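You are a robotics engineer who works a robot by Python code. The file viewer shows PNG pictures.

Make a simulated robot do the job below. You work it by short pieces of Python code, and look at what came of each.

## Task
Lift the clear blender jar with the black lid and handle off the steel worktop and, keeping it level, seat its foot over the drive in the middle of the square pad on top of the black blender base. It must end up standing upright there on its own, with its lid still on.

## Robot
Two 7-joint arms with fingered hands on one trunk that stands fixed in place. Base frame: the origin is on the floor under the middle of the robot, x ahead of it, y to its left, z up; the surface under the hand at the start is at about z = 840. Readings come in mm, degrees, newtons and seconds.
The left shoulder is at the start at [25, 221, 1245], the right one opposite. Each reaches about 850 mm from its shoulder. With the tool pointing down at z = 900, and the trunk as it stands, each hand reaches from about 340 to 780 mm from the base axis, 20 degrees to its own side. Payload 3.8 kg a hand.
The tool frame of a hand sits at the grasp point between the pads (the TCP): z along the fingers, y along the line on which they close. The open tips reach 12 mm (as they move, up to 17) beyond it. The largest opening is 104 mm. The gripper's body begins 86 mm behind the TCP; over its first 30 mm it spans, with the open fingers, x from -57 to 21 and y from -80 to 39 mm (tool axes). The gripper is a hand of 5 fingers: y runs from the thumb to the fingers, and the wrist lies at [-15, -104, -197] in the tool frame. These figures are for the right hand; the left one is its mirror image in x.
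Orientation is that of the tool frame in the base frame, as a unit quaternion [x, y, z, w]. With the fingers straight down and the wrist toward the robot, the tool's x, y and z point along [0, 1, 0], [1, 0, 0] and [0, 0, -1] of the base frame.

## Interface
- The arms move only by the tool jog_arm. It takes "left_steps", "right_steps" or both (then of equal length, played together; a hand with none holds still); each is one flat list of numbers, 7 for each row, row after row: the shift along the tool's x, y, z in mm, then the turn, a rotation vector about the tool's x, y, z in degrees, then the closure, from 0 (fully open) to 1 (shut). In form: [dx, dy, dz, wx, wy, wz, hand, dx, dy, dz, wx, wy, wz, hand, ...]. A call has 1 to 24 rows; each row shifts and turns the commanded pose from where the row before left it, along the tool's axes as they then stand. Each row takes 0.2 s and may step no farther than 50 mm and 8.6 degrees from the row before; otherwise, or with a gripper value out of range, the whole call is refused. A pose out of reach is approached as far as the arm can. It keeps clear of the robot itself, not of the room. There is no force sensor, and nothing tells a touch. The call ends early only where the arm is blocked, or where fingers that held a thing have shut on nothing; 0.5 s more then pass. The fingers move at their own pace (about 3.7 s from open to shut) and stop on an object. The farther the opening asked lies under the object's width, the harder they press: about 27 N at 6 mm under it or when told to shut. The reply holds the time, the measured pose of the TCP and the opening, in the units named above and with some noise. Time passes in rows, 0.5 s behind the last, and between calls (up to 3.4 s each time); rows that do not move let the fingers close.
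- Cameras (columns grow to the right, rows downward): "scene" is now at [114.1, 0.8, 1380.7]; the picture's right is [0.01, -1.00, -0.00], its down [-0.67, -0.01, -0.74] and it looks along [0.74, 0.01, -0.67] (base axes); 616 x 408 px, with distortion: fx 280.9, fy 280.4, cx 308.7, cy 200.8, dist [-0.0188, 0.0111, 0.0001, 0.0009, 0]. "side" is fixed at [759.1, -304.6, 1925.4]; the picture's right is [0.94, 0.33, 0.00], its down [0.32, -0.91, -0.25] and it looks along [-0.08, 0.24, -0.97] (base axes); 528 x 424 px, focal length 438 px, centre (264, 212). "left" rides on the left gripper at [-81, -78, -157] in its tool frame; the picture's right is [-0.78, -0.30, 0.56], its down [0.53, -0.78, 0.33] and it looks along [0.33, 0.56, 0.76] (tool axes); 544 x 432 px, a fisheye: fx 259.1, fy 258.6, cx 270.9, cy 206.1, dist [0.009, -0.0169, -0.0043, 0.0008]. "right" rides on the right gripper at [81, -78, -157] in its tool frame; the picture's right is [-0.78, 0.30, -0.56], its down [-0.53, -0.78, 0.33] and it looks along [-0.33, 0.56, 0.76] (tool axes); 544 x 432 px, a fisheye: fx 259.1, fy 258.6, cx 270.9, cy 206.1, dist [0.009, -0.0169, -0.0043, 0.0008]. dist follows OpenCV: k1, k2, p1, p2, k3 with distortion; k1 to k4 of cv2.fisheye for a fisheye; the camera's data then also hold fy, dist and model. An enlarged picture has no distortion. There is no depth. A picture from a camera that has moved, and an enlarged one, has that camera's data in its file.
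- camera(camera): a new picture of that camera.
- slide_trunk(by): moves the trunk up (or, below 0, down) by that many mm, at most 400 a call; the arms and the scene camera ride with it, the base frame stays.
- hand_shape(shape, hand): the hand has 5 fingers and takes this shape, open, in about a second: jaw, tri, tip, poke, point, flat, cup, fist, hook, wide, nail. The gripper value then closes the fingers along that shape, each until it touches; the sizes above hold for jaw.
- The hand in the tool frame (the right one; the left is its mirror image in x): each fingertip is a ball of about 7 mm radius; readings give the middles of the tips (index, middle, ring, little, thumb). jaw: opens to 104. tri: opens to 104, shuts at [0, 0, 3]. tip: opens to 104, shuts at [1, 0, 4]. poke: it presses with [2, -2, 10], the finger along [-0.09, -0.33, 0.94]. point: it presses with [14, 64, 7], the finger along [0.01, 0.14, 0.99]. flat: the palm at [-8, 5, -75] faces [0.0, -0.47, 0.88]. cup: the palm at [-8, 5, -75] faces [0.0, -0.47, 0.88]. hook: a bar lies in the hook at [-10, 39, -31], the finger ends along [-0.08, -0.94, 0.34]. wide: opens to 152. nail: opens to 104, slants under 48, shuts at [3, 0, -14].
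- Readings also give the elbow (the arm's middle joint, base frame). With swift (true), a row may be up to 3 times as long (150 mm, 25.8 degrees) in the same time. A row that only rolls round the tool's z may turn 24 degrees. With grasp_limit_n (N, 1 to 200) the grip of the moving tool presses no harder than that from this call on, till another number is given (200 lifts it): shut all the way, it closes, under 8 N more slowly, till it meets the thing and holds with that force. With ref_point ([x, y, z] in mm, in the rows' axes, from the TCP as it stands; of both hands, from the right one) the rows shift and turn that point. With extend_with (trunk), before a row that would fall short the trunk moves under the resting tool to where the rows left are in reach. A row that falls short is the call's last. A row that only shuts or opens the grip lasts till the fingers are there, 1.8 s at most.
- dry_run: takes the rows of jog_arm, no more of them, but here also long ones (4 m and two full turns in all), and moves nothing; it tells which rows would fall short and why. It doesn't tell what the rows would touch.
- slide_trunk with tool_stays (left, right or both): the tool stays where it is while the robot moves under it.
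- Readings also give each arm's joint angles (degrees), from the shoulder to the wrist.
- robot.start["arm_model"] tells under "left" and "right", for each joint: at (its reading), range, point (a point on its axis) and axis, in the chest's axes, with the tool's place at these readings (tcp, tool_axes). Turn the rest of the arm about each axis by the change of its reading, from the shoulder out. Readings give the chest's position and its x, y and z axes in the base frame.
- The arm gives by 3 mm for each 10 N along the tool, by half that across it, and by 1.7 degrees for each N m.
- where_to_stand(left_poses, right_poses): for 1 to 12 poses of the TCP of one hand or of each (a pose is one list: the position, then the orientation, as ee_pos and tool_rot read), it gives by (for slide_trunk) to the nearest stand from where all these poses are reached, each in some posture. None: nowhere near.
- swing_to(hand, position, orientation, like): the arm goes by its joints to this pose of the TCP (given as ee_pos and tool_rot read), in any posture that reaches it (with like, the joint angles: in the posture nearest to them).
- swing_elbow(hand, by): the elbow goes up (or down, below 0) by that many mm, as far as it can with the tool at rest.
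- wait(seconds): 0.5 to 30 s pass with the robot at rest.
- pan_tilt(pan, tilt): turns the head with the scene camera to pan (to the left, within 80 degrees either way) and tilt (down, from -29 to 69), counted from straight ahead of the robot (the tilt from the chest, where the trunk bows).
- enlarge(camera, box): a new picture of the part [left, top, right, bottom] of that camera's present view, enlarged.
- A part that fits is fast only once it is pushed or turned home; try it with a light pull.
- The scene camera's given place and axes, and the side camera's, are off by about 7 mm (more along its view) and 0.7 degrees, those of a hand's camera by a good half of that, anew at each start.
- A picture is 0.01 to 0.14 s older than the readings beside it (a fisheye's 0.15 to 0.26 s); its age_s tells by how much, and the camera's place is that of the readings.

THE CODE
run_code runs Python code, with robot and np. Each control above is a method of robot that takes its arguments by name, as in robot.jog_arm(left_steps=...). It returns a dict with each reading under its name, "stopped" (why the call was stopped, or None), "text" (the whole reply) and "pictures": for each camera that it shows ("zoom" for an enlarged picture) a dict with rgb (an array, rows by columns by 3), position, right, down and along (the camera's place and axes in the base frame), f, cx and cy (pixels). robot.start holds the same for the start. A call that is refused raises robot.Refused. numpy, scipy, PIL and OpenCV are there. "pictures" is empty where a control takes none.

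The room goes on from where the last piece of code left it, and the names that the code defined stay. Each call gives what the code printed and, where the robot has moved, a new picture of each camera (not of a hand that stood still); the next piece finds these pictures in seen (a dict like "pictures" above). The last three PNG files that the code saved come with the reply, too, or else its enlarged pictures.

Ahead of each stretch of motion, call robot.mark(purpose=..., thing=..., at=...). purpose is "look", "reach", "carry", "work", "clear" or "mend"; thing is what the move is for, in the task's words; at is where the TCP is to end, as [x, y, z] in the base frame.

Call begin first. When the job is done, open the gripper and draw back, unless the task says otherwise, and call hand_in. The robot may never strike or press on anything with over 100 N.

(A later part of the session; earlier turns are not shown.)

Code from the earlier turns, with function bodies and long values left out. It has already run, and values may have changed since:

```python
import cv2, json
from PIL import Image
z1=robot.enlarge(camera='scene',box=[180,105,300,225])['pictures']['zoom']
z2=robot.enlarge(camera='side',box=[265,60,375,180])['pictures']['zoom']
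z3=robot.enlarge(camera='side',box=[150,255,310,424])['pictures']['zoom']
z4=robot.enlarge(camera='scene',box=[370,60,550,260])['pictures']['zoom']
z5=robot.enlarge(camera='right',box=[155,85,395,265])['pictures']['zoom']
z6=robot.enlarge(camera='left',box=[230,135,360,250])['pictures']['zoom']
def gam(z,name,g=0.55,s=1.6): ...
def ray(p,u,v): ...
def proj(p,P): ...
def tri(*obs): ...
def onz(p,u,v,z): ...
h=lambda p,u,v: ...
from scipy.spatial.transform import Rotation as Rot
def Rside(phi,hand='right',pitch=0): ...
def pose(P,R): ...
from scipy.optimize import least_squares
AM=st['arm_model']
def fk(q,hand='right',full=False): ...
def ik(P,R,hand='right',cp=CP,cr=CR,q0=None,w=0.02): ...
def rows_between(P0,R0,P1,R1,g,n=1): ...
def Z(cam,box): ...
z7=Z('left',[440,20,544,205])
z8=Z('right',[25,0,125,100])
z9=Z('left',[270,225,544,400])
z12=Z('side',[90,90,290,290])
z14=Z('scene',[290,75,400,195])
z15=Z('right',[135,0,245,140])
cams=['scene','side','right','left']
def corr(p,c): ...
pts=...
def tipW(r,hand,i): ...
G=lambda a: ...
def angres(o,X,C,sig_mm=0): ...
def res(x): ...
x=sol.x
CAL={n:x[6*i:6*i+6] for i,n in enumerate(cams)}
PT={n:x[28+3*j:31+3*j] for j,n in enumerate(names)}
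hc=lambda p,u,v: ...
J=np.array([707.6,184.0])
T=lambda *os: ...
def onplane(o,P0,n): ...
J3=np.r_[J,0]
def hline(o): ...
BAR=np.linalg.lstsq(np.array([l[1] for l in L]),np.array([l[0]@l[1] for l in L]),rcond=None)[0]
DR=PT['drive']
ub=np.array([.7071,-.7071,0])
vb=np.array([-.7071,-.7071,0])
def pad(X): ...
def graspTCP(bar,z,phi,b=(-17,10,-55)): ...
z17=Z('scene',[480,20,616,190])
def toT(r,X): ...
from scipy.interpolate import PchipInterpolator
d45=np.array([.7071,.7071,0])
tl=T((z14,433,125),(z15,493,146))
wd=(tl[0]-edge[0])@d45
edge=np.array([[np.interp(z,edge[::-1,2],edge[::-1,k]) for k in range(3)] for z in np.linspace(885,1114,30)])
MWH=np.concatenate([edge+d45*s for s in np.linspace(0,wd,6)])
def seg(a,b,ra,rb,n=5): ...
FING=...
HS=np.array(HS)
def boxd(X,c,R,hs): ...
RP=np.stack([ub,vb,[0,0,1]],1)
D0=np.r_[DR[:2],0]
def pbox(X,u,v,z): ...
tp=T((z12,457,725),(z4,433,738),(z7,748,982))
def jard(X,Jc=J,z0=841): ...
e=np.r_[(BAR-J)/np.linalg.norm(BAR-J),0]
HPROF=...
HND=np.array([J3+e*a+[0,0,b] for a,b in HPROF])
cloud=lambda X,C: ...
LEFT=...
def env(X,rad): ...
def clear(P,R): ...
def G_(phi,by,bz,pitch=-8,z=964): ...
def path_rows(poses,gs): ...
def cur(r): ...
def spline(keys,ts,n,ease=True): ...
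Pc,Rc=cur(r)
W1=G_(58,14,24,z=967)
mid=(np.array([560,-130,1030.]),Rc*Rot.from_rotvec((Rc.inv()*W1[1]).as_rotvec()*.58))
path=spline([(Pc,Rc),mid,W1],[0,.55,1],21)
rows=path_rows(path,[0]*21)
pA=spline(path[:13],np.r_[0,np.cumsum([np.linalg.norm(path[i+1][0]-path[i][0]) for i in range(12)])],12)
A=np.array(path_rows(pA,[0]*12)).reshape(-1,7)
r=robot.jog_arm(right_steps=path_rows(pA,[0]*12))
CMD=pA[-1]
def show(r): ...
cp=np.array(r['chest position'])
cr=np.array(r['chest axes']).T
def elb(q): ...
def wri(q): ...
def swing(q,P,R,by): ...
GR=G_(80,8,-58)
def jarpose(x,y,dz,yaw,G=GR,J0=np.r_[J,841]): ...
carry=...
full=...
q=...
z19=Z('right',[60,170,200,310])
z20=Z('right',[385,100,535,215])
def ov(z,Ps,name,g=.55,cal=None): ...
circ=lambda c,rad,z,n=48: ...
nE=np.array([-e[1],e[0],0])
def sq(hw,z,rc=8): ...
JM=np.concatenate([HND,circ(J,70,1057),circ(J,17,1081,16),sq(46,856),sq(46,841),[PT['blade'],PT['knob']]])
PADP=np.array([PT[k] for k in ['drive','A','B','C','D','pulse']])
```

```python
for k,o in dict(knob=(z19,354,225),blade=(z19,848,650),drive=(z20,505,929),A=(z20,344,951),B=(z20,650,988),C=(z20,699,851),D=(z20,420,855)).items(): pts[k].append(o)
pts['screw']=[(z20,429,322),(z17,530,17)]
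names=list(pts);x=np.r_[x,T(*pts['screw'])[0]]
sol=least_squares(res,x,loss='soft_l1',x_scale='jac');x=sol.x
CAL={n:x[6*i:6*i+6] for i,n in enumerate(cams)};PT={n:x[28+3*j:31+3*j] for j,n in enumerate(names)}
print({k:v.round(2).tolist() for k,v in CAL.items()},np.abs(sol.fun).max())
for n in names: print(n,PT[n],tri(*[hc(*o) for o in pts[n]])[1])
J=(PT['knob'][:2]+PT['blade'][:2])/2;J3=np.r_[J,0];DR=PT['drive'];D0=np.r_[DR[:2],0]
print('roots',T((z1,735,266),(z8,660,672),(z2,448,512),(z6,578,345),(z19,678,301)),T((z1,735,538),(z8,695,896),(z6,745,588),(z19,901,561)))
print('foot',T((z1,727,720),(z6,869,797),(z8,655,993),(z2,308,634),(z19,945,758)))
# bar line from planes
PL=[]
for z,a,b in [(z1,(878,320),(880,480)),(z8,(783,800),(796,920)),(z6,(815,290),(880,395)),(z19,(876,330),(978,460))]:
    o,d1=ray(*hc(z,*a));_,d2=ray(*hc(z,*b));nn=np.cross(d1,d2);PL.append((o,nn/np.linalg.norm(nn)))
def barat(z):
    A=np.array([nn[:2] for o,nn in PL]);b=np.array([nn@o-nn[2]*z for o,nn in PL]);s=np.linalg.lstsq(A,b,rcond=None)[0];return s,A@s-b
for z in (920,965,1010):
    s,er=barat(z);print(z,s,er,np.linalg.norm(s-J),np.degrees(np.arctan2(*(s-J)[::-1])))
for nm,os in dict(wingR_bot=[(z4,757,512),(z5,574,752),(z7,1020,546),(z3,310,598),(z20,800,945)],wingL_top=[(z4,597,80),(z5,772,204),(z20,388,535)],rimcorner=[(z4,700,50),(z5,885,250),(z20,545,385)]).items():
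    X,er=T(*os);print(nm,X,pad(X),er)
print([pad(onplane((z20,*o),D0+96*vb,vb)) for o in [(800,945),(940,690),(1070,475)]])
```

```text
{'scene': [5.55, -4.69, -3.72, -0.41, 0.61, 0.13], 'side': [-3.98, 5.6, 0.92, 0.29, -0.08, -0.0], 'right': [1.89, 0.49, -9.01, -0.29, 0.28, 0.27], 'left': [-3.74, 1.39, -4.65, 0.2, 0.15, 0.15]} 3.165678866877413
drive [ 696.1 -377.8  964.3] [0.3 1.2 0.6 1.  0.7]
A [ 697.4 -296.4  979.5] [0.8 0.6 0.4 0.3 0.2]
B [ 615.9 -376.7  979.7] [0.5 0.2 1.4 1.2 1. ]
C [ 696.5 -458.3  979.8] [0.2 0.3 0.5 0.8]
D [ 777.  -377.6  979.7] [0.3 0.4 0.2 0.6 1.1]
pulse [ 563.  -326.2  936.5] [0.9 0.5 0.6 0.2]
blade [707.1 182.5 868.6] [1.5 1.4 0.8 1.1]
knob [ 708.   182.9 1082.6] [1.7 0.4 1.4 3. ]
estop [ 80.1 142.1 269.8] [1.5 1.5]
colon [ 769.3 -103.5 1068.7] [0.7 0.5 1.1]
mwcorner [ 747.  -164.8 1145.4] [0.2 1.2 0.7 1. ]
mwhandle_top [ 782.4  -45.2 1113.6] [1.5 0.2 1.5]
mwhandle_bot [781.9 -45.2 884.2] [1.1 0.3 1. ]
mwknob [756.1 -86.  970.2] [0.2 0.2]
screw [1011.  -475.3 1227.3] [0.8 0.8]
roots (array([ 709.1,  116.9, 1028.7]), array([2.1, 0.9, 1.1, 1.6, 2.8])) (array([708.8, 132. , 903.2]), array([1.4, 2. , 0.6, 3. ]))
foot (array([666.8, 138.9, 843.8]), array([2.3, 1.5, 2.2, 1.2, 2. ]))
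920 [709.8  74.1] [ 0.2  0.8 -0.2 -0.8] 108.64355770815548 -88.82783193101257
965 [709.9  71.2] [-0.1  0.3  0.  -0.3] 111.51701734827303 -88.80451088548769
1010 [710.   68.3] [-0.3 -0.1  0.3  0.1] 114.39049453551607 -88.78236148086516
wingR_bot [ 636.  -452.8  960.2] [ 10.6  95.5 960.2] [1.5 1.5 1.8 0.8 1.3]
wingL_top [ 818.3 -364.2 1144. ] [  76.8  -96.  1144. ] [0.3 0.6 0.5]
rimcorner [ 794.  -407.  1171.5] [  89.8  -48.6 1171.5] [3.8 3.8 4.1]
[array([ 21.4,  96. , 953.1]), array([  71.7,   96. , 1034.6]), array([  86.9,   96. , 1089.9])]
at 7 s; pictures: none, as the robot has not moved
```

```python
BAR=barat(965)[0];e=np.r_[(BAR-J)/np.linalg.norm(BAR-J),0];nE=np.array([-e[1],e[0],0])
kp=[(65,1028),(98,1026),(110,1021),(114.4,1009),(108.7,920),(104,908),(93,904),(50,902)]
HPROF=np.concatenate([np.linspace(a,b,max(2,int(np.linalg.norm(np.subtract(a,b))/4)),endpoint=False) for a,b in zip(kp[:-1],kp[1:])])
HND=np.array([J3+e*a+[0,0,b] for a,b in HPROF])
JM=np.concatenate([HND,circ(J,69.5,1055.5),circ(J,17,1082,16),sq(45,857),sq(45,843),[PT['blade'],PT['knob']]])
tc=T((z12,207,472),(z9,893,335));print(tc,pad(tc[0]));tu,tv,_=pad(tc[0])
def env(X,rad):
    return dict(mwh=cloud(X,MWH)-rad,mw=pbox(X,(-146,230),(-750,-183),(841,1148))-rad,base=pbox(X,(-175,125),(-103,103),(841,964))-rad,tape=pbox(X,(-252,-208),(-5,80),(841,913))-rad,table=pbox(X,(tu-8,200),(-1800,tv),(790,843))-rad,left=cloud(X,LEFT)-15-rad)
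def sim(q,poses,every=1,hand=True):
    for i,(P,R) in enumerate(poses):
        q,er=ik(P,R,cp=cp,cr=cr,q0=q);E=elb(q);W=wri(q);d=env(np.linspace(E,W,12),np.full(12,55))
        if i%every==0 or i==len(poses)-1: print(P.round(0),q.round(0),round(er,1),E.round(0),[int(d[k].min()) for k in('table','tape','base')],list(clear(P,R).values()))
    return q
keys=[CMD,(np.array([635,-20,1030.]),CMD[1]*Rot.from_rotvec((CMD[1].inv()*Rside(60,pitch=3)).as_rotvec()*.6)),G_(60,14,24,3,995)]
pB=spline(keys,[0,.58,1],11)
keysC=[pB[-1],G_(64,7,0,0,987),G_(69,0,-18,-3,979),G_(74,-4,-30,-5,973),G_(78,-1,-42,-7.5,968),G_(82,7,-53,-9,965)]
pC=spline(keysC,[0,26,48,63,78,94],10)
for by in (120,150,180):
    q=swing(np.array(r['right_joint angles']),*CMD,by);print('by',by)
    sim(q,pB[1:]+pC[1:],2)
```

```text
(array([ 287. , -142.6,  838.6]), array([0.4, 0.4])) [-455.6  122.9  838.6]
by 120
[ 571. -114. 1028.] [ 53.  62. -39. 125.  41. -42. 102.] 0.0 [ 182. -471. 1012.] [188, 139, 129] [189, 98, 52, 103, 156, 188, 260, 220]
[ 592.  -83. 1030.] [ 53.  53. -40. 121.  32. -43. 107.] 0.0 [ 207. -443.  981.] [160, 117, 117] [155, 77, 51, 107, 152, 173, 226, 184]
[ 619.  -44. 1030.] [ 52.  41. -41. 115.  22. -43. 113.] 0.0 [ 232. -400.  949.] [123, 90, 109] [115, 60, 59, 107, 147, 158, 184, 139]
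[ 646.   -4. 1029.] [ 51.  30. -41. 108.  12. -41. 117.] 0.0 [ 250. -350.  923.] [84, 71, 112] [79, 66, 89, 105, 140, 148, 142, 93]
[ 673.   38. 1019.] [ 50.  18. -41.  98.   1. -36. 122.] 0.0 [ 260. -292.  903.] [46, 68, 131] [54, 77, 122, 105, 124, 128, 100, 44]
[ 686.   58. 1013.] [ 49.  12. -40.  92.  -5. -33. 124.] 0.0 [ 262. -262.  897.] [31, 75, 139] [46, 83, 131, 112, 111, 113, 81, 23]
[ 694.   65. 1009.] [ 50.  11. -40.  88.  -5. -29. 124.] 0.0 [ 266. -257.  900.] [29, 72, 131] [40, 82, 126, 108, 102, 113, 75, 18]
[ 709.   80. 1001.] [ 54.  10. -42.  80.  -1. -19. 125.] 0.0 [ 277. -251.  910.] [29, 59, 112] [37, 80, 113, 100, 84, 117, 65, 12]
[721.  94. 994.] [ 60.  11. -49.  69.   6.  -6. 128.] 0.0 [ 297. -253.  935.] [43, 39, 90] [44, 80, 90, 95, 65, 127, 53, 10]
[717. 113. 990.] [ 65.  10. -56.  61.  10.   5. 132.] 0.0 [ 310. -247.  953.] [49, 33, 85] [64, 96, 86, 100, 50, 131, 31, 11]
[710. 121. 990.] [ 67.  10. -59.  60.  11.   8. 134.] 0.0 [ 313. -247.  958.] [46, 33, 86] [75, 108, 87, 101, 46, 130, 19, 2]
by 150
[ 571. -114. 1028.] [ 64.  67. -52. 125.  40. -38. 109.] 0.0 [ 182. -481. 1043.] [194, 140, 130] [189, 98, 52, 103, 156, 188, 260, 220]
[ 592.  -83. 1030.] [ 62.  58. -51. 121.  30. -40. 116.] 0.0 [ 210. -457. 1014.] [171, 122, 119] [155, 77, 51, 107, 152, 173, 226, 184]
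[ 619.  -44. 1030.] [ 60.  47. -50. 115.  20. -41. 122.] 0.0 [ 238. -419.  981.] [138, 96, 109] [115, 60, 59, 107, 147, 158, 184, 139]
[ 646.   -4. 1029.] [ 58.  35. -50. 108.  10. -40. 128.] 0.0 [ 260. -371.  951.] [102, 74, 105] [79, 66, 89, 105, 140, 148, 142, 93]
[ 673.   38. 1019.] [ 56.  23. -48.  98.  -2. -37. 133.] 0.0 [ 272. -316.  926.] [63, 62, 120] [54, 77, 122, 105, 124, 128, 100, 44]
[ 686.   58. 1013.] [ 54.  17. -47.  92.  -8. -34. 136.] 0.0 [ 275. -286.  916.] [46, 66, 133] [46, 83, 131, 112, 111, 113, 81, 23]
[ 694.   65. 1009.] [ 55.  15. -47.  88.  -8. -30. 136.] 0.0 [ 278. -278.  917.] [43, 63, 131] [40, 82, 126, 108, 102, 113, 75, 18]
[ 709.   80. 1001.] [ 57.  13. -47.  80.  -7. -20. 137.] 0.0 [ 285. -265.  922.] [39, 55, 112] [37, 80, 113, 100, 84, 117, 65, 12]
[721.  94. 994.] [ 62.  12. -51.  69.  -3.  -6. 139.] 0.0 [ 300. -257.  940.] [46, 38, 90] [44, 80, 90, 95, 65, 127, 53, 10]
[717. 113. 990.] [ 65.   9. -55.  61.  -1.   5. 142.] 0.0 [ 308. -245.  950.] [49, 34, 85] [64, 96, 86, 100, 50, 131, 31, 11]
[710. 121. 990.] [ 66.   9. -57.  60.  -0.   8. 143.] 0.0 [ 311. -244.  954.] [46, 34, 86] [75, 108, 87, 101, 46, 130, 19, 2]
by 180
[ 571. -114. 1028.] [ 80.  70. -69. 125.  37. -35. 117.] 0.0 [ 183. -487. 1074.] [198, 140, 131] [189, 98, 52, 103, 156, 188, 260, 220]
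[ 592.  -83. 1030.] [ 76.  62. -67. 121.  27. -36. 126.] 0.0 [ 213. -467. 1052.] [180, 125, 123] [155, 77, 51, 107, 152, 173, 226, 184]
[ 619.  -44. 1030.] [ 72.  52. -64. 115.  16. -38. 135.] 0.0 [ 245. -434. 1022.] [154, 105, 111] [115, 60, 59, 107, 147, 158, 184, 139]
[ 646.   -4. 1029.] [ 68.  41. -62. 108.   6. -39. 141.] 0.0 [ 270. -392.  992.] [124, 82, 102] [79, 66, 89, 105, 140, 148, 142, 93]
[ 673.   38. 1019.] [ 64.  29. -60.  98.  -5. -37. 148.] 0.0 [ 287. -340.  962.] [87, 63, 106] [54, 77, 122, 105, 124, 128, 100, 44]
[ 686.   58. 1013.] [ 63.  23. -58.  92. -11. -35. 151.] 0.0 [ 292. -312.  949.] [70, 60, 115] [46, 83, 131, 112, 111, 113, 81, 23]
[ 694.   65. 1009.] [ 63.  21. -58.  88. -13. -31. 152.] 0.0 [ 294. -303.  947.] [65, 56, 115] [40, 82, 126, 108, 102, 113, 75, 18]
[ 709.   80. 1001.] [ 62.  17. -56.  80. -15. -21. 154.] 0.0 [ 297. -283.  943.] [55, 50, 112] [37, 80, 113, 100, 84, 117, 65, 12]
[721.  94. 994.] [ 63.  13. -54.  69. -16.  -7. 155.] 0.0 [ 303. -263.  946.] [52, 37, 90] [44, 80, 90, 95, 65, 127, 53, 10]
[717. 113. 990.] [ 64.   9. -52.  61. -16.   5. 155.] 0.0 [ 306. -242.  946.] [48, 34, 85] [64, 96, 86, 100, 50, 131, 31, 11]
[710. 121. 990.] [ 64.   8. -53.  60. -16.   8. 156.] 0.0 [ 307. -239.  948.] [46, 35, 86] [75, 108, 87, 101, 46, 130, 19, 2]
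at 7 s; pictures: none, as the robot has not moved
```

```python
robot.mark(purpose='reach',thing='blender jar handle',at=[float(a) for a in pC[-1][0]])
r=robot.swing_elbow(hand='right',by=150);show(r)
def chk(rows):
    A=np.array(rows).reshape(-1,7);print('max step',np.linalg.norm(A[:,:3],axis=1).max().round(1),np.linalg.norm(A[:,3:6],axis=1).max().round(1));return rows
if r['stopped'] is None and r['right_elbow'][2]>1025:
    r=robot.jog_arm(right_steps=chk(path_rows(pB,[0]*11)));CMD=pB[-1];show(r)
    def ZP(cam,X,half,p=None):
        p=p or robot.camera(camera=cam)['pictures'][cam];H,W=p['rgb'].shape[:2];u,v=proj(p,X)[0]
        hh=half*H/W if cam in('scene','side') else half
        z=Z(cam,[max(0,u-half),max(0,v-hh),min(W,u+half),min(H,v+hh)]);z['cam']=cam;return z
    tips=lambda r:np.array([tipW(r,'right',i) for i in range(5)])
    za=ZP('right',np.r_[BAR,975],110);zb=ZP('scene',np.r_[BAR,965],85);zc=ZP('side',np.r_[BAR,965],70)
    for z,n in ((za,'a.png'),(zb,'b.png'),(zc,'c.png')): ov(z,np.r_[JM,tips(r)],n)
```

```text
stopped None t 8.2
right_ee_pos [566.2, -117.5, 1028.2]
right_tool_rot [0.692, 0.52, 0.437, -0.244]
right_grip_width 39.8
right_shape hook
right_fingertips [[7.4, 33.0, -16.3], [-9.6, 37.6, -10.5], [-28.6, 30.4, -16.0], [-46.2, 21.6, -30.4], [51.1, 47.3, -42.3]]
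right_joint angles [64.1, 68.7, -51.6, 126.1, 41.4, -38.7, 108.0]
right_elbow [177.7, -483.2, 1045.6]
chest position [23.3, -0.3, 1115.1]
err [-0.8  1.3  0.3] [ 0.1  0.3 -0. ]
max step 25.8 3.4
stopped None t 11.4
right_ee_pos [686.4, 58.3, 1010.6]
right_tool_rot [0.629, 0.363, 0.594, -0.346]
right_grip_width 39.8
right_shape hook
right_fingertips [[7.4, 33.0, -16.3], [-9.6, 37.6, -10.5], [-28.6, 30.4, -16.0], [-46.2, 21.6, -30.4], [51.1, 47.3, -42.3]]
right_joint angles [55.5, 17.9, -48.2, 92.5, -7.6, -34.5, 137.0]
right_elbow [278.3, -291.4, 917.6]
chest position [25.0, -0.0, 1112.8]
err [ 0.2  0.1 -2.6] [-0.   0.3  0.2]
at 11 s; pictures: scene, right, side, a.png, b.png, c.png
```

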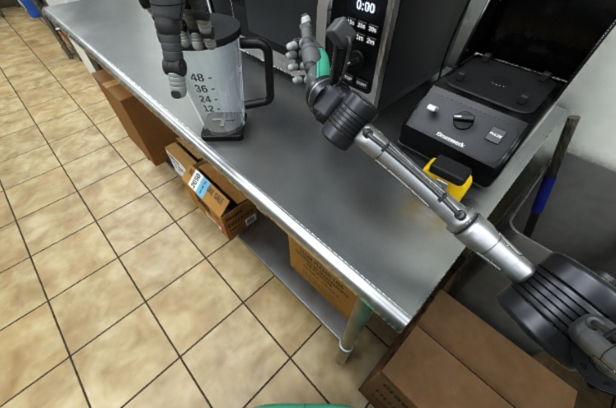

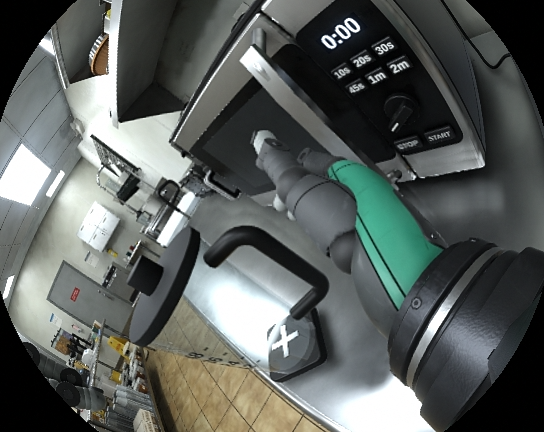

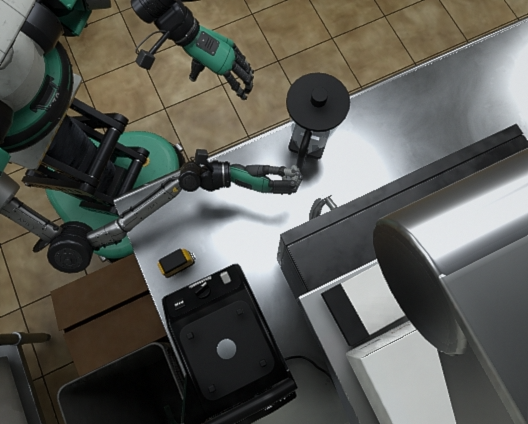

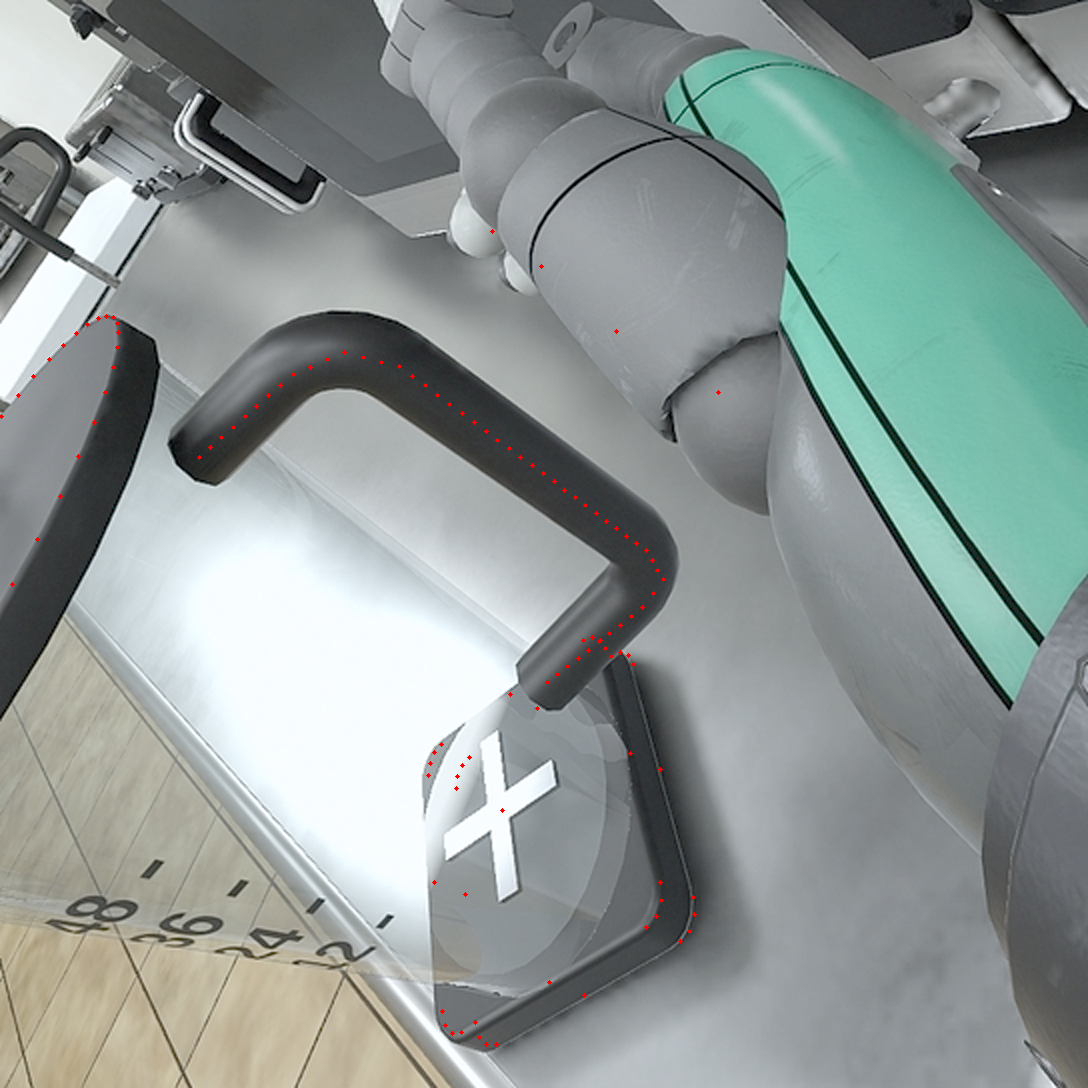

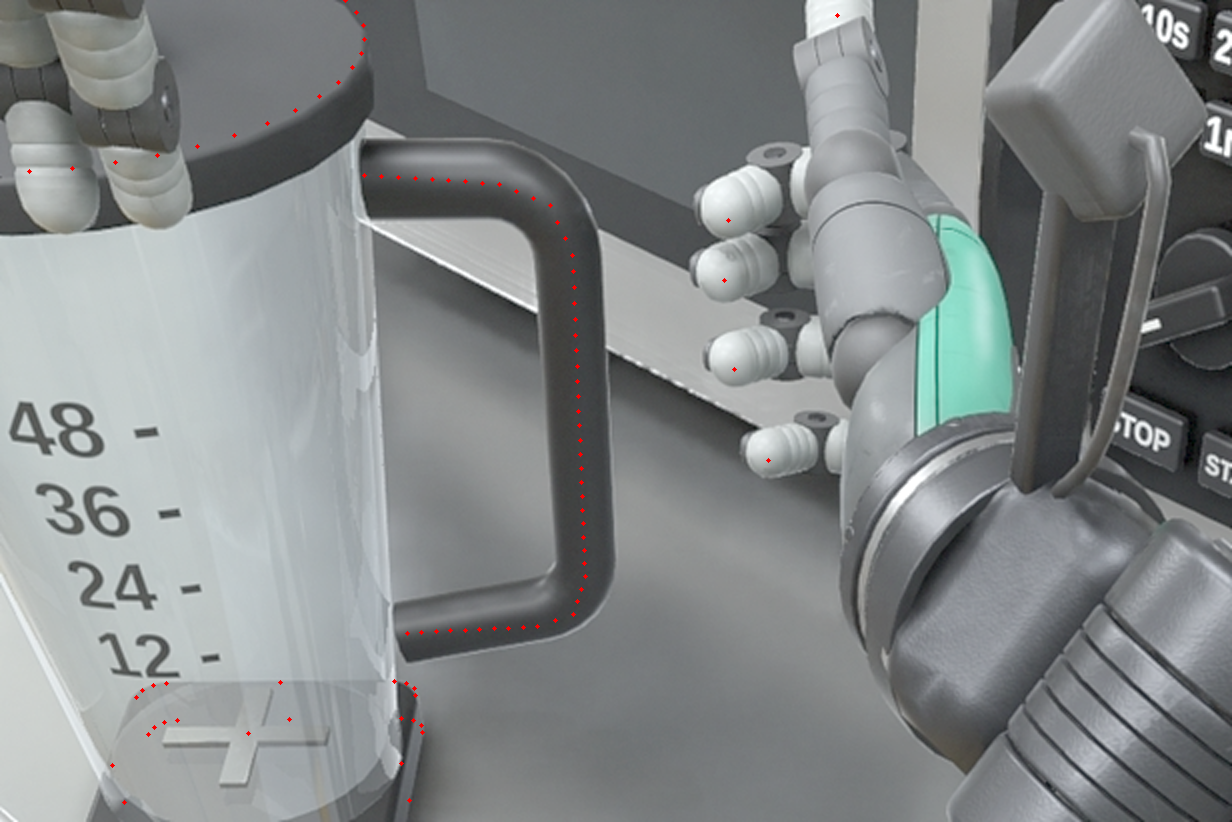

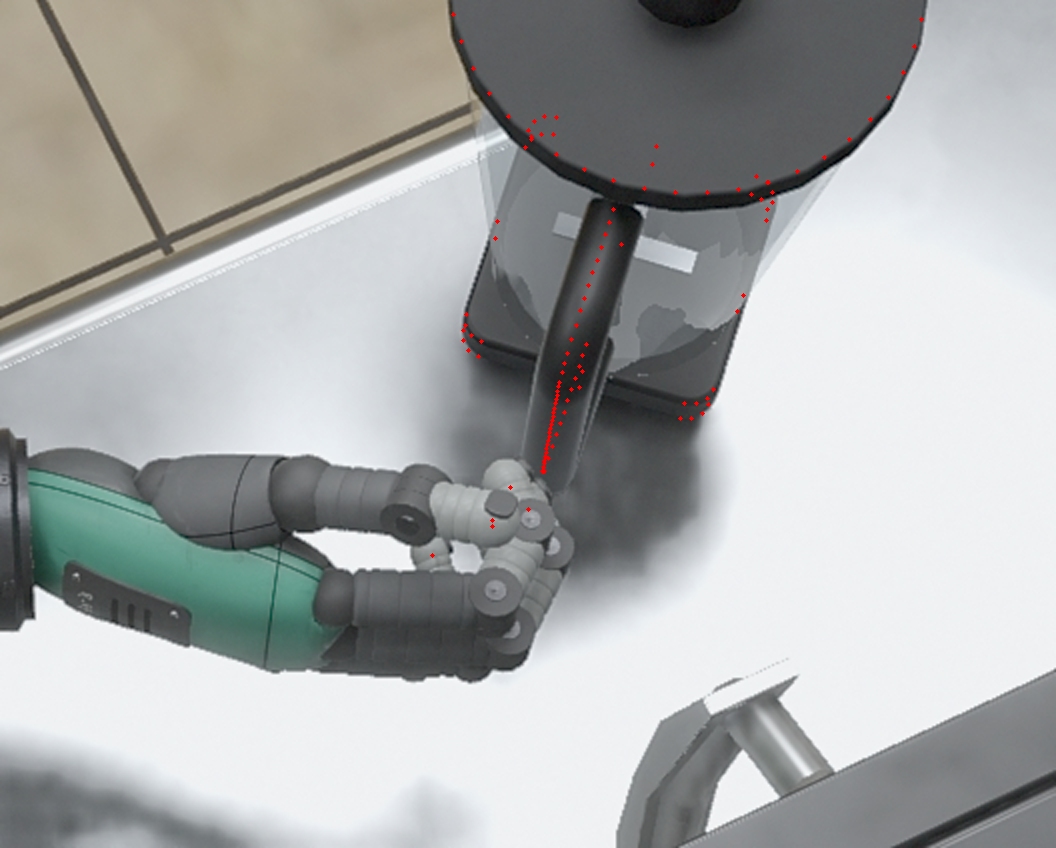

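```python
keysC=[CMD,G_(64,7,0,0,988),G_(69,0,-18,-3.5,981),G_(74,-4,-30,-6,976),G_(78,-1,-42,-8.5,972),G_(81,6,-52,-10.5,969)]
pC=spline(keysC,[0,26,48,63,78,93],10)
q=sim(np.array(r['right_joint angles']),pC[1:])
robot.mark(purpose='reach',thing='blender jar handle',at=[float(a) for a in pC[-1][0]])
r=robot.jog_arm(right_steps=chk(path_rows(pC,[0]*9+[0.1]))+[0,0,0,0,0,0,0.3]);CMD=pC[-1];show(r)
r03=r
def look(X,M,halves=(110,85,60)):
    global za,zb,zc
    za=ZP('left',X,halves[0]*.7);zb=ZP('scene',X,halves[1]);zc=ZP('side',X,halves[2])
    for z,n in ((za,'a.png'),(zb,'b.png'),(zc,'c.png')): ov(z,np.r_[M,tips(r)],n)
look(np.r_[BAR,965],JM)
```

```text
[ 689.   60. 1012.] [ 55.  17. -48.  91.  -8. -33. 137.] 0.0 [ 277. -286.  920.] [47, 64, 131] [44, 83, 130, 111, 108, 113, 79, 21]
[ 694.   65. 1009.] [ 56.  16. -48.  88.  -9. -30. 138.] 0.0 [ 279. -281.  920.] [45, 62, 130] [40, 82, 127, 109, 103, 113, 75, 18]
[ 702.   72. 1006.] [ 56.  15. -48.  84.  -9. -25. 138.] 0.0 [ 283. -274.  922.] [43, 59, 123] [38, 81, 121, 105, 94, 114, 70, 13]
[ 709.   79. 1002.] [ 57.  13. -48.  80.  -8. -20. 139.] 0.0 [ 286. -267.  924.] [41, 55, 113] [37, 80, 113, 101, 85, 117, 65, 12]
[715.  86. 999.] [ 59.  12. -48.  75.  -7. -14. 139.] 0.0 [ 291. -261.  928.] [41, 48, 102] [38, 79, 103, 98, 75, 121, 59, 10]
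[721.  94. 997.] [ 61.  11. -50.  69.  -5.  -6. 141.] 0.0 [ 298. -256.  938.] [45, 39, 91] [44, 80, 91, 95, 66, 128, 53, 10]
[721. 103. 995.] [ 63.  10. -52.  64.  -4.  -0. 142.] 0.0 [ 304. -250.  944.] [48, 35, 86] [53, 86, 86, 97, 58, 131, 43, 11]
[718. 112. 995.] [ 64.   9. -53.  61.  -3.   5. 143.] 0.0 [ 307. -243.  947.] [49, 35, 86] [62, 95, 86, 100, 51, 132, 32, 12]
[714. 117. 995.] [ 64.   8. -53.  60.  -3.   7. 143.] 0.0 [ 307. -240.  948.] [47, 36, 87] [69, 102, 88, 102, 48, 131, 24, 8]
[711. 120. 995.] [ 64.   8. -53.  60.  -3.   8. 144.] 0.0 [ 307. -239.  947.] [46, 37, 88] [72, 105, 90, 103, 47, 131, 21, 5]
max step 11.1 4.3
stopped None t 14.5
right_ee_pos [711.0, 120.0, 994.6]
right_tool_rot [0.488, 0.414, 0.583, -0.501]
right_grip_width 27.9
right_shape hook
right_fingertips [[8.1, 18.2, -26.6], [-9.8, 20.1, -20.5], [-27.1, 15.4, -24.8], [-46.0, 9.4, -38.4], [45.6, 50.3, -41.5]]
right_joint angles [64.3, 9.0, -54.5, 61.2, 1.2, 6.3, 141.1]
right_elbow [306.7, -244.0, 947.9]
chest position [25.1, -0.0, 1112.8]
err [-0.5  0.4 -0.6] [0.  0.4 0.1]
at 15 s; pictures: scene, right, side, a.png, b.png, c.png
```

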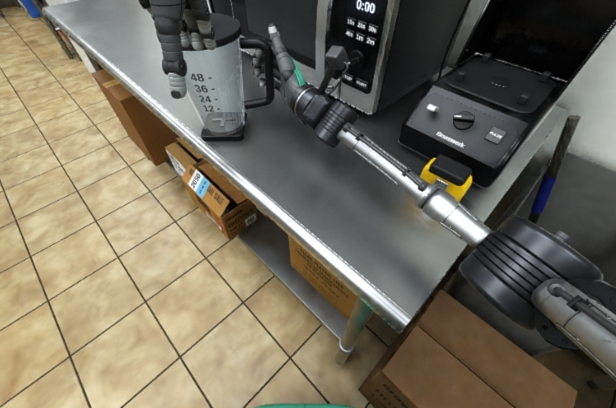

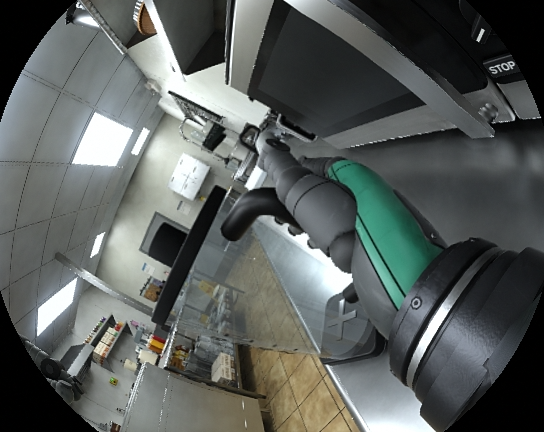

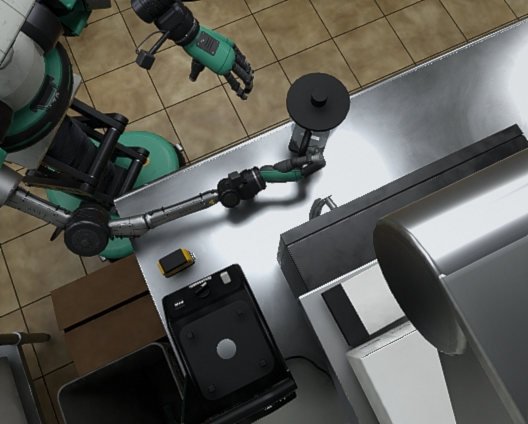

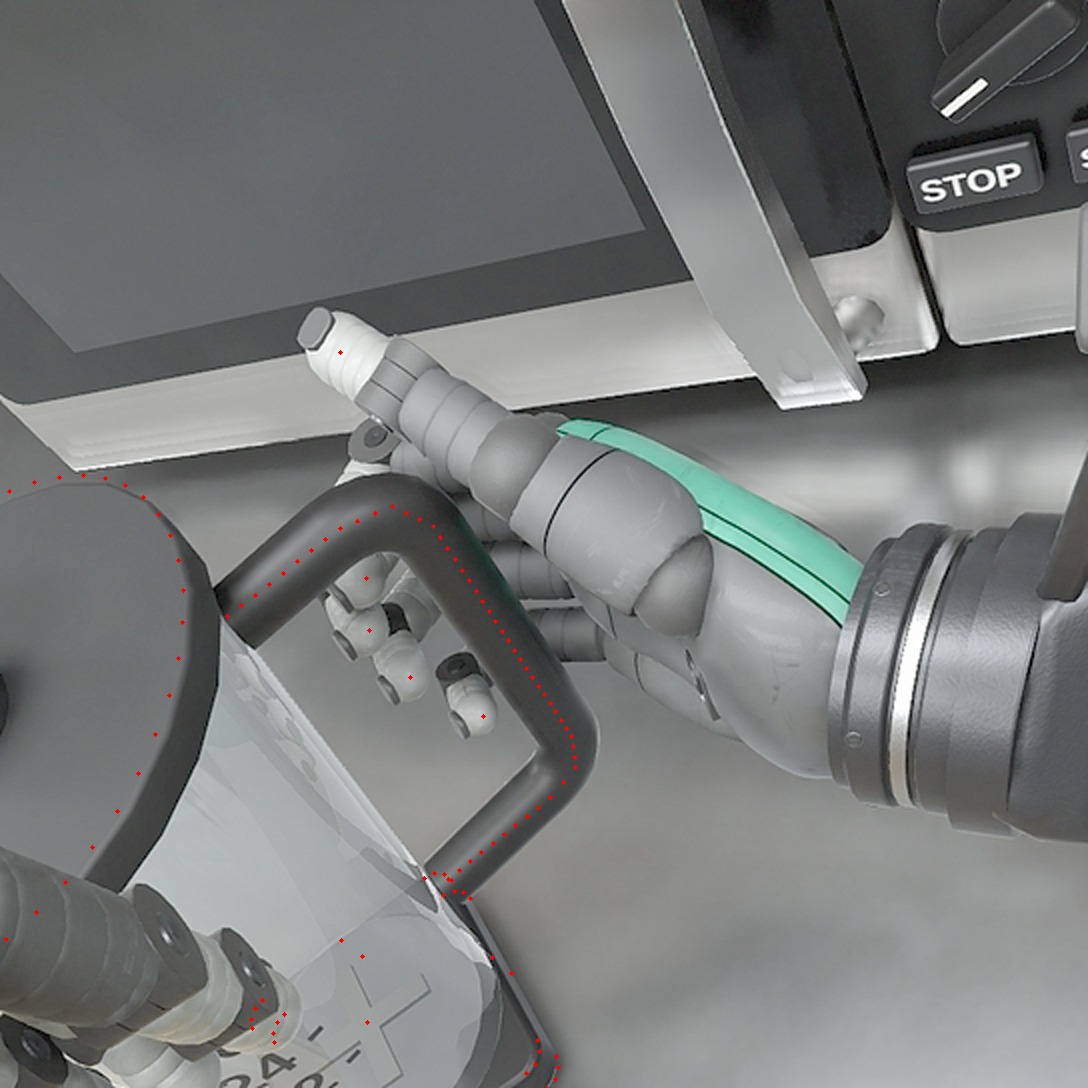

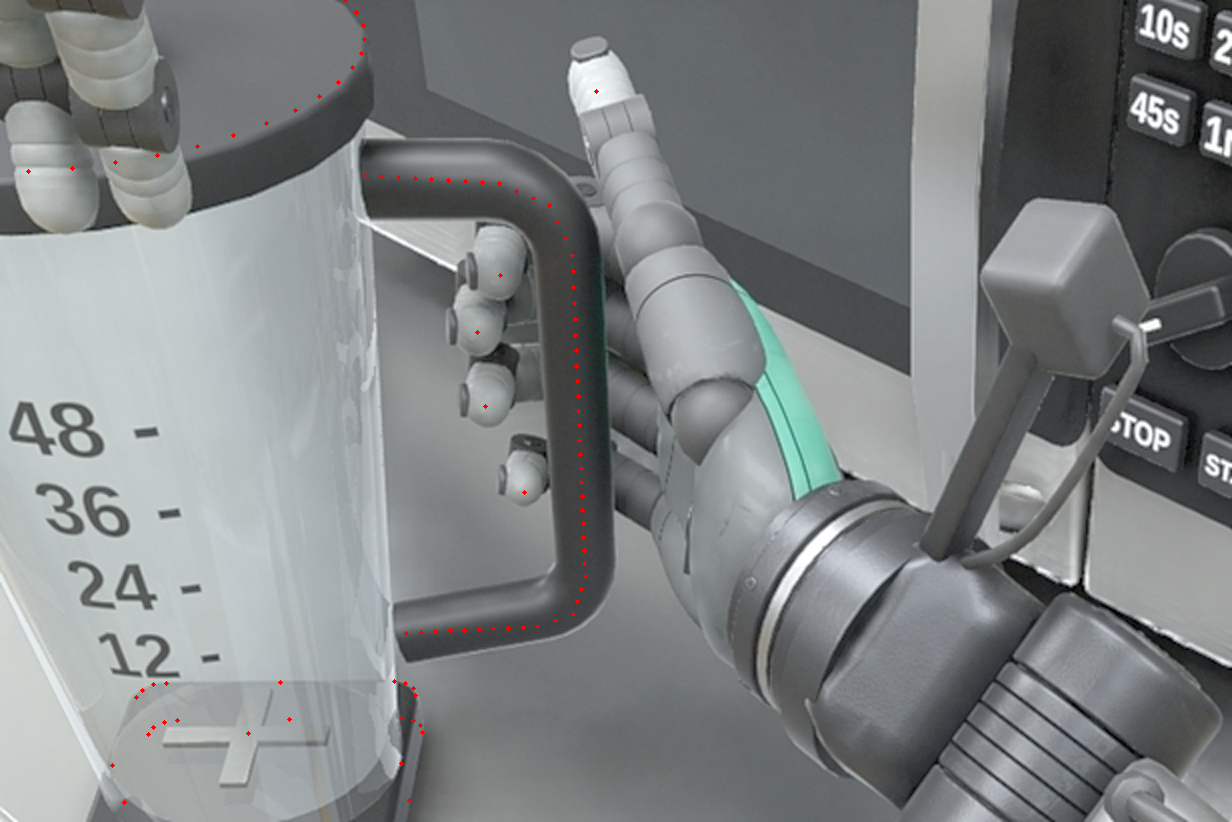

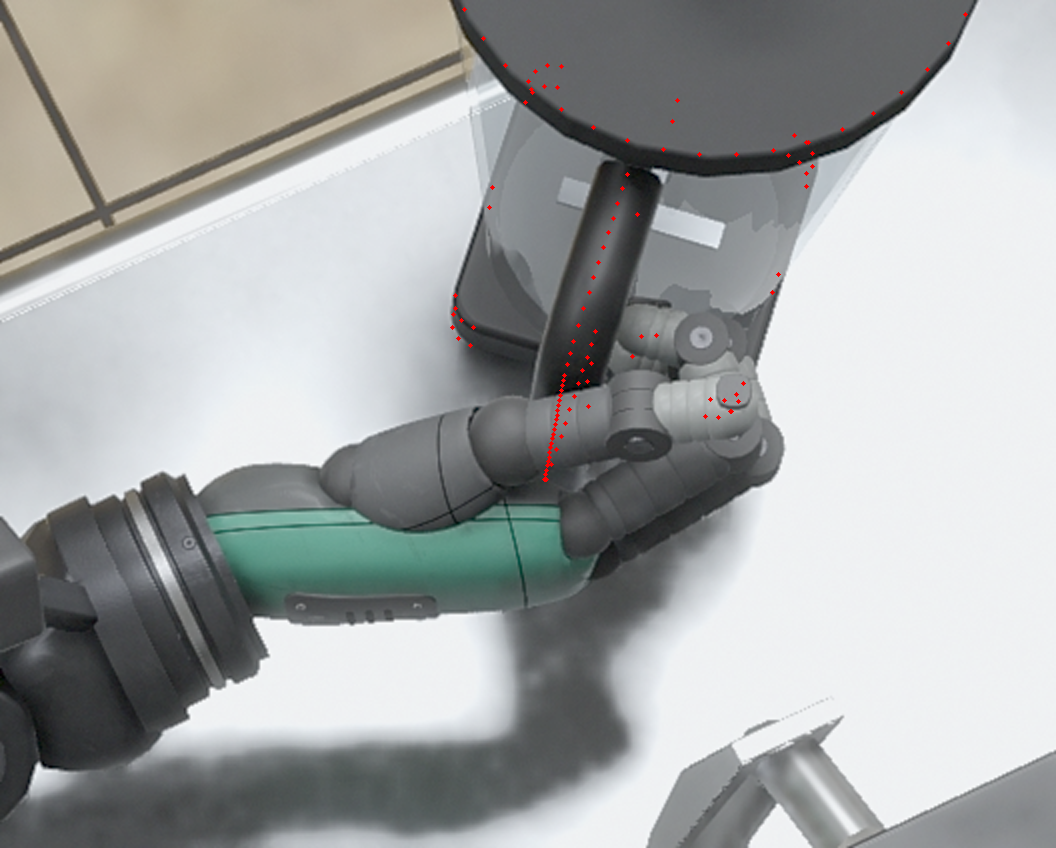

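```python
G1=G_(81,10,-55,-10.5,970)
r=robot.jog_arm(right_steps=rows_between(*CMD,*G1,0.45)+[0,0,0,0,0,0,1.0]*2);CMD=G1;show(r)
look(np.r_[BAR,965],JM,(130,100,70))
```

```text
stopped None t 16.4
right_ee_pos [708.2, 122.9, 995.4]
right_tool_rot [0.488, 0.414, 0.584, -0.499]
right_grip_width 15.1
right_shape hook
right_fingertips [[7.0, 5.0, -40.0], [-10.1, 6.1, -37.4], [-26.7, 3.0, -39.7], [-44.4, 2.3, -45.2], [39.6, 51.7, -44.5]]
right_joint angles [64.0, 9.0, -54.3, 62.2, 1.1, 5.6, 140.7]
right_elbow [308.3, -241.9, 947.1]
chest position [25.1, 0.1, 1112.8]
err [ 0.2 -0.2 -1.3] [-0.1  0.2 -0.1]
at 16 s; pictures: scene, right, side, a.png, b.png, c.png
```

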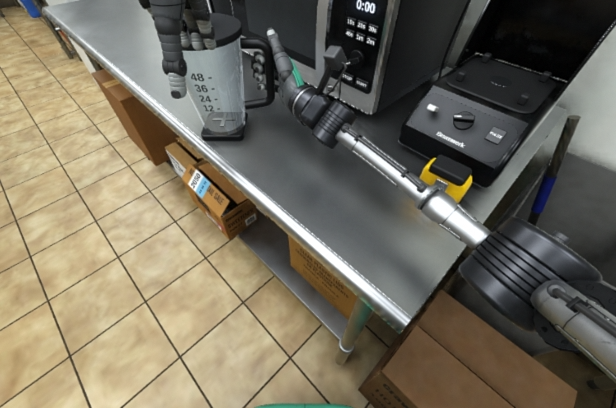

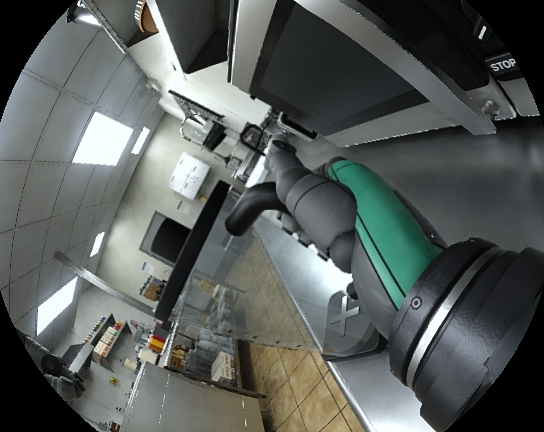

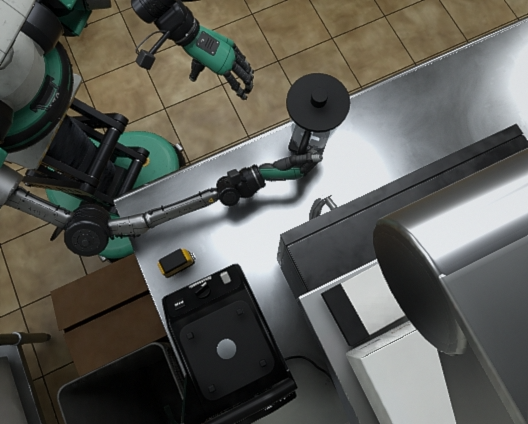

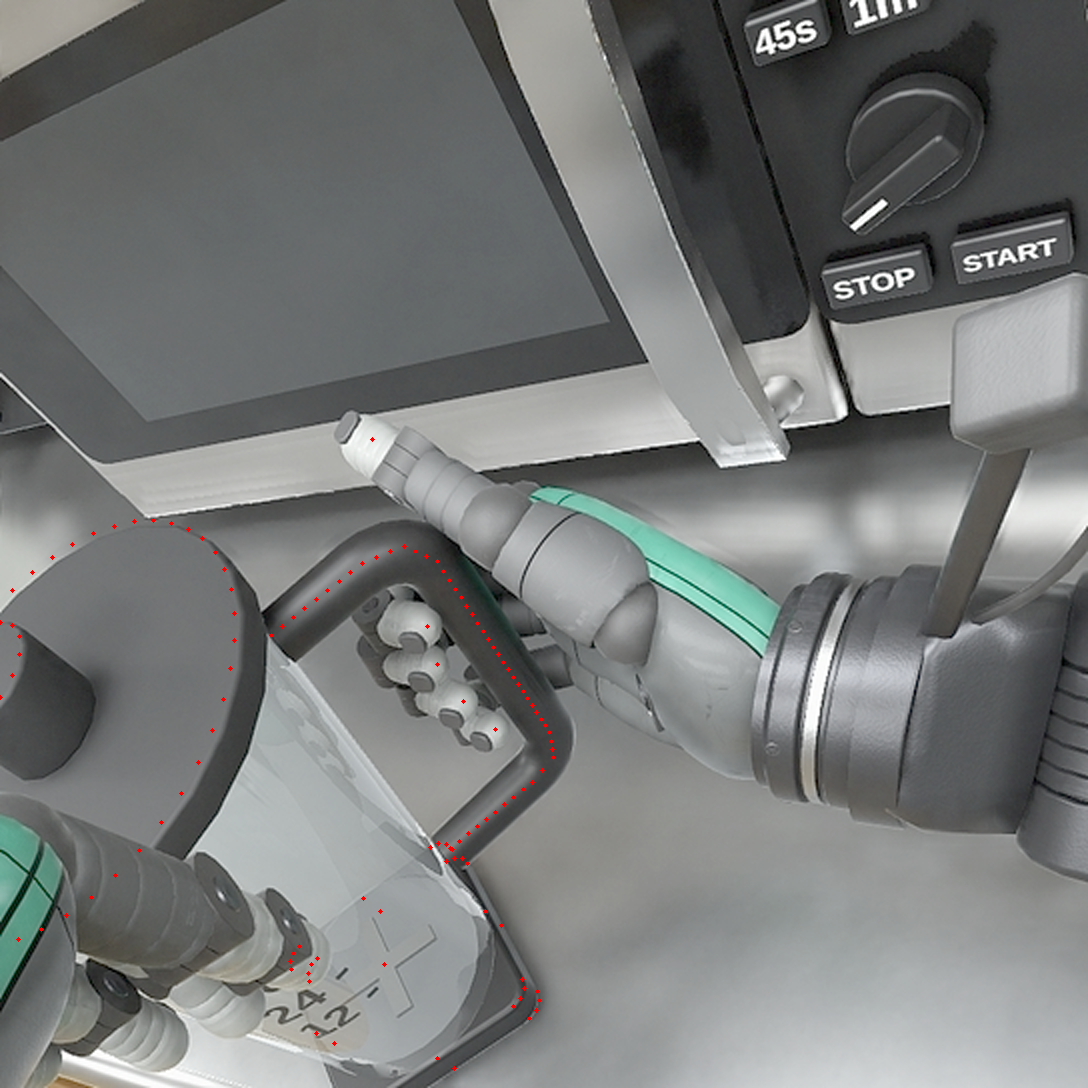

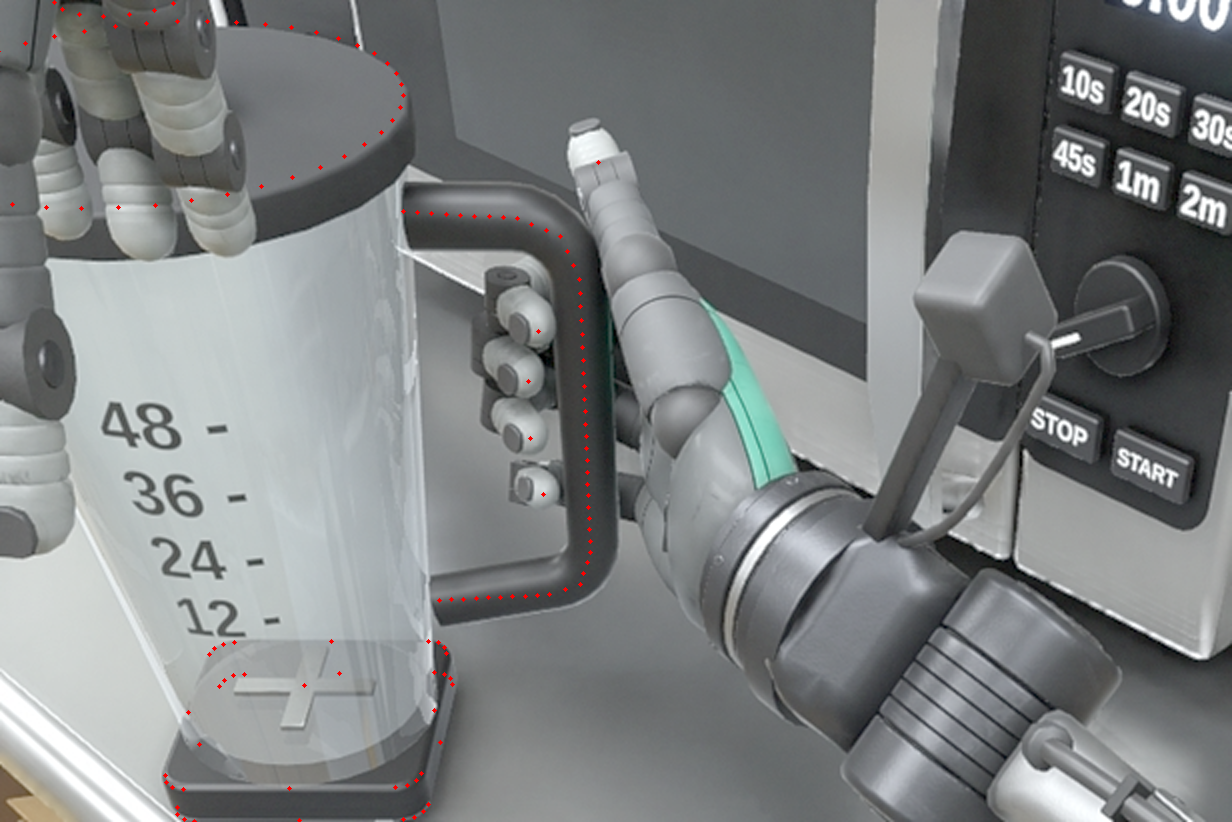

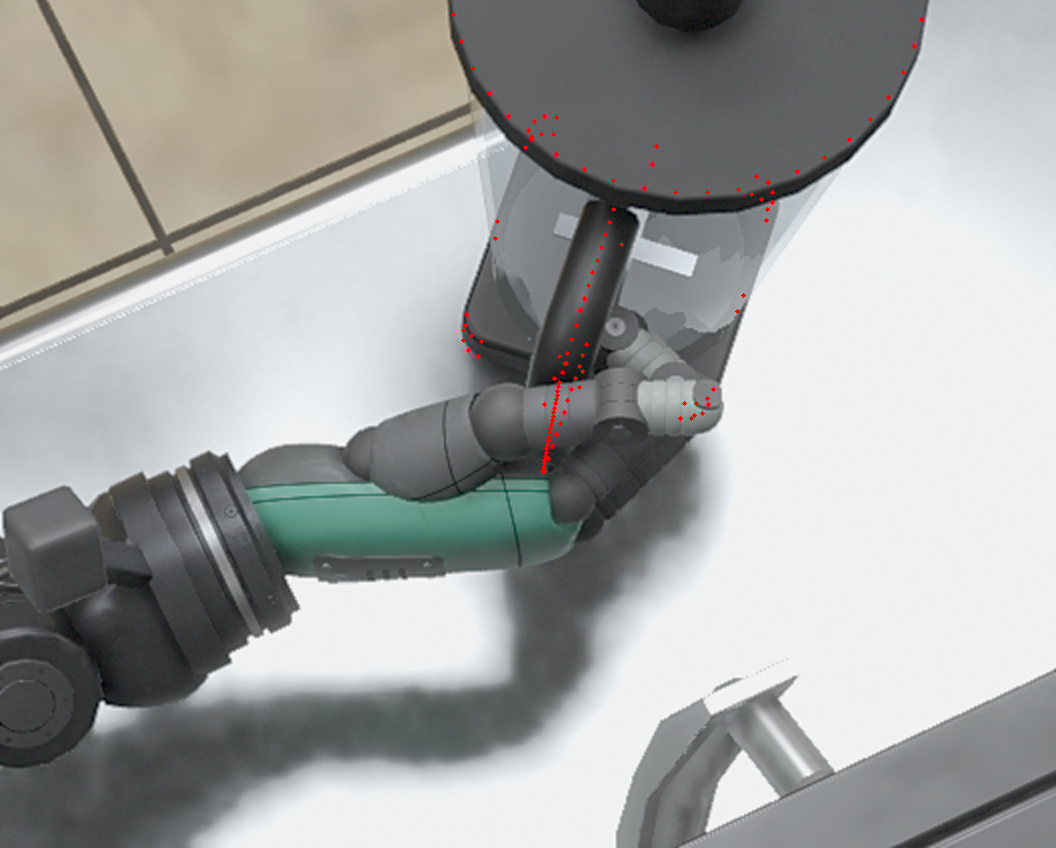

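```python
rG=r
def about(G,c,rv,d=(0,0,0)):
    Rw=Rot.from_rotvec(np.radians(rv));return np.array(c)+Rw.apply(G[0]-c)+d,Rw*G[1]
piv=np.r_[barat(1005)[0],1005];ax=Rside(81).apply([0,1,0])
print(ax)
pL=[CMD]+[about(CMD,piv,ax*a,[0,0,dz]) for a,dz in [(1.5,2),(3,5),(4.5,10),(5,16),(5,22),(5,25)]]
robot.mark(purpose='carry',thing='blender jar',at=[float(a) for a in pL[-1][0]])
r=robot.jog_arm(right_steps=chk(path_rows(pL,[1]*6)));CMD=pL[-1];show(r)
look(np.r_[(BAR+J)/2,975],JM+[0,0,25],(140,125,80))
```

```text
[ 1.  -0.2  0. ]
max step 6.5 1.5
stopped None t 19.0
right_ee_pos [707.4, 122.6, 1026.1]
right_tool_rot [0.462, 0.393, 0.602, -0.519]
right_grip_width 3.2
right_shape hook
right_fingertips [[6.8, -3.5, -50.8], [-10.5, 0.0, -52.6], [-27.1, -0.9, -56.7], [-43.7, -3.9, -53.8], [46.9, 49.3, -42.0]]
right_joint angles [63.0, 7.4, -50.3, 63.3, 2.1, 6.3, 139.6]
right_elbow [305.9, -235.4, 941.3]
chest position [25.4, 1.5, 1113.8]
err [-0.7 -1.  -0.3] [-0.1  0.4  0.3]
at 19 s; pictures: scene, right, side, a.png, b.png, c.png
```

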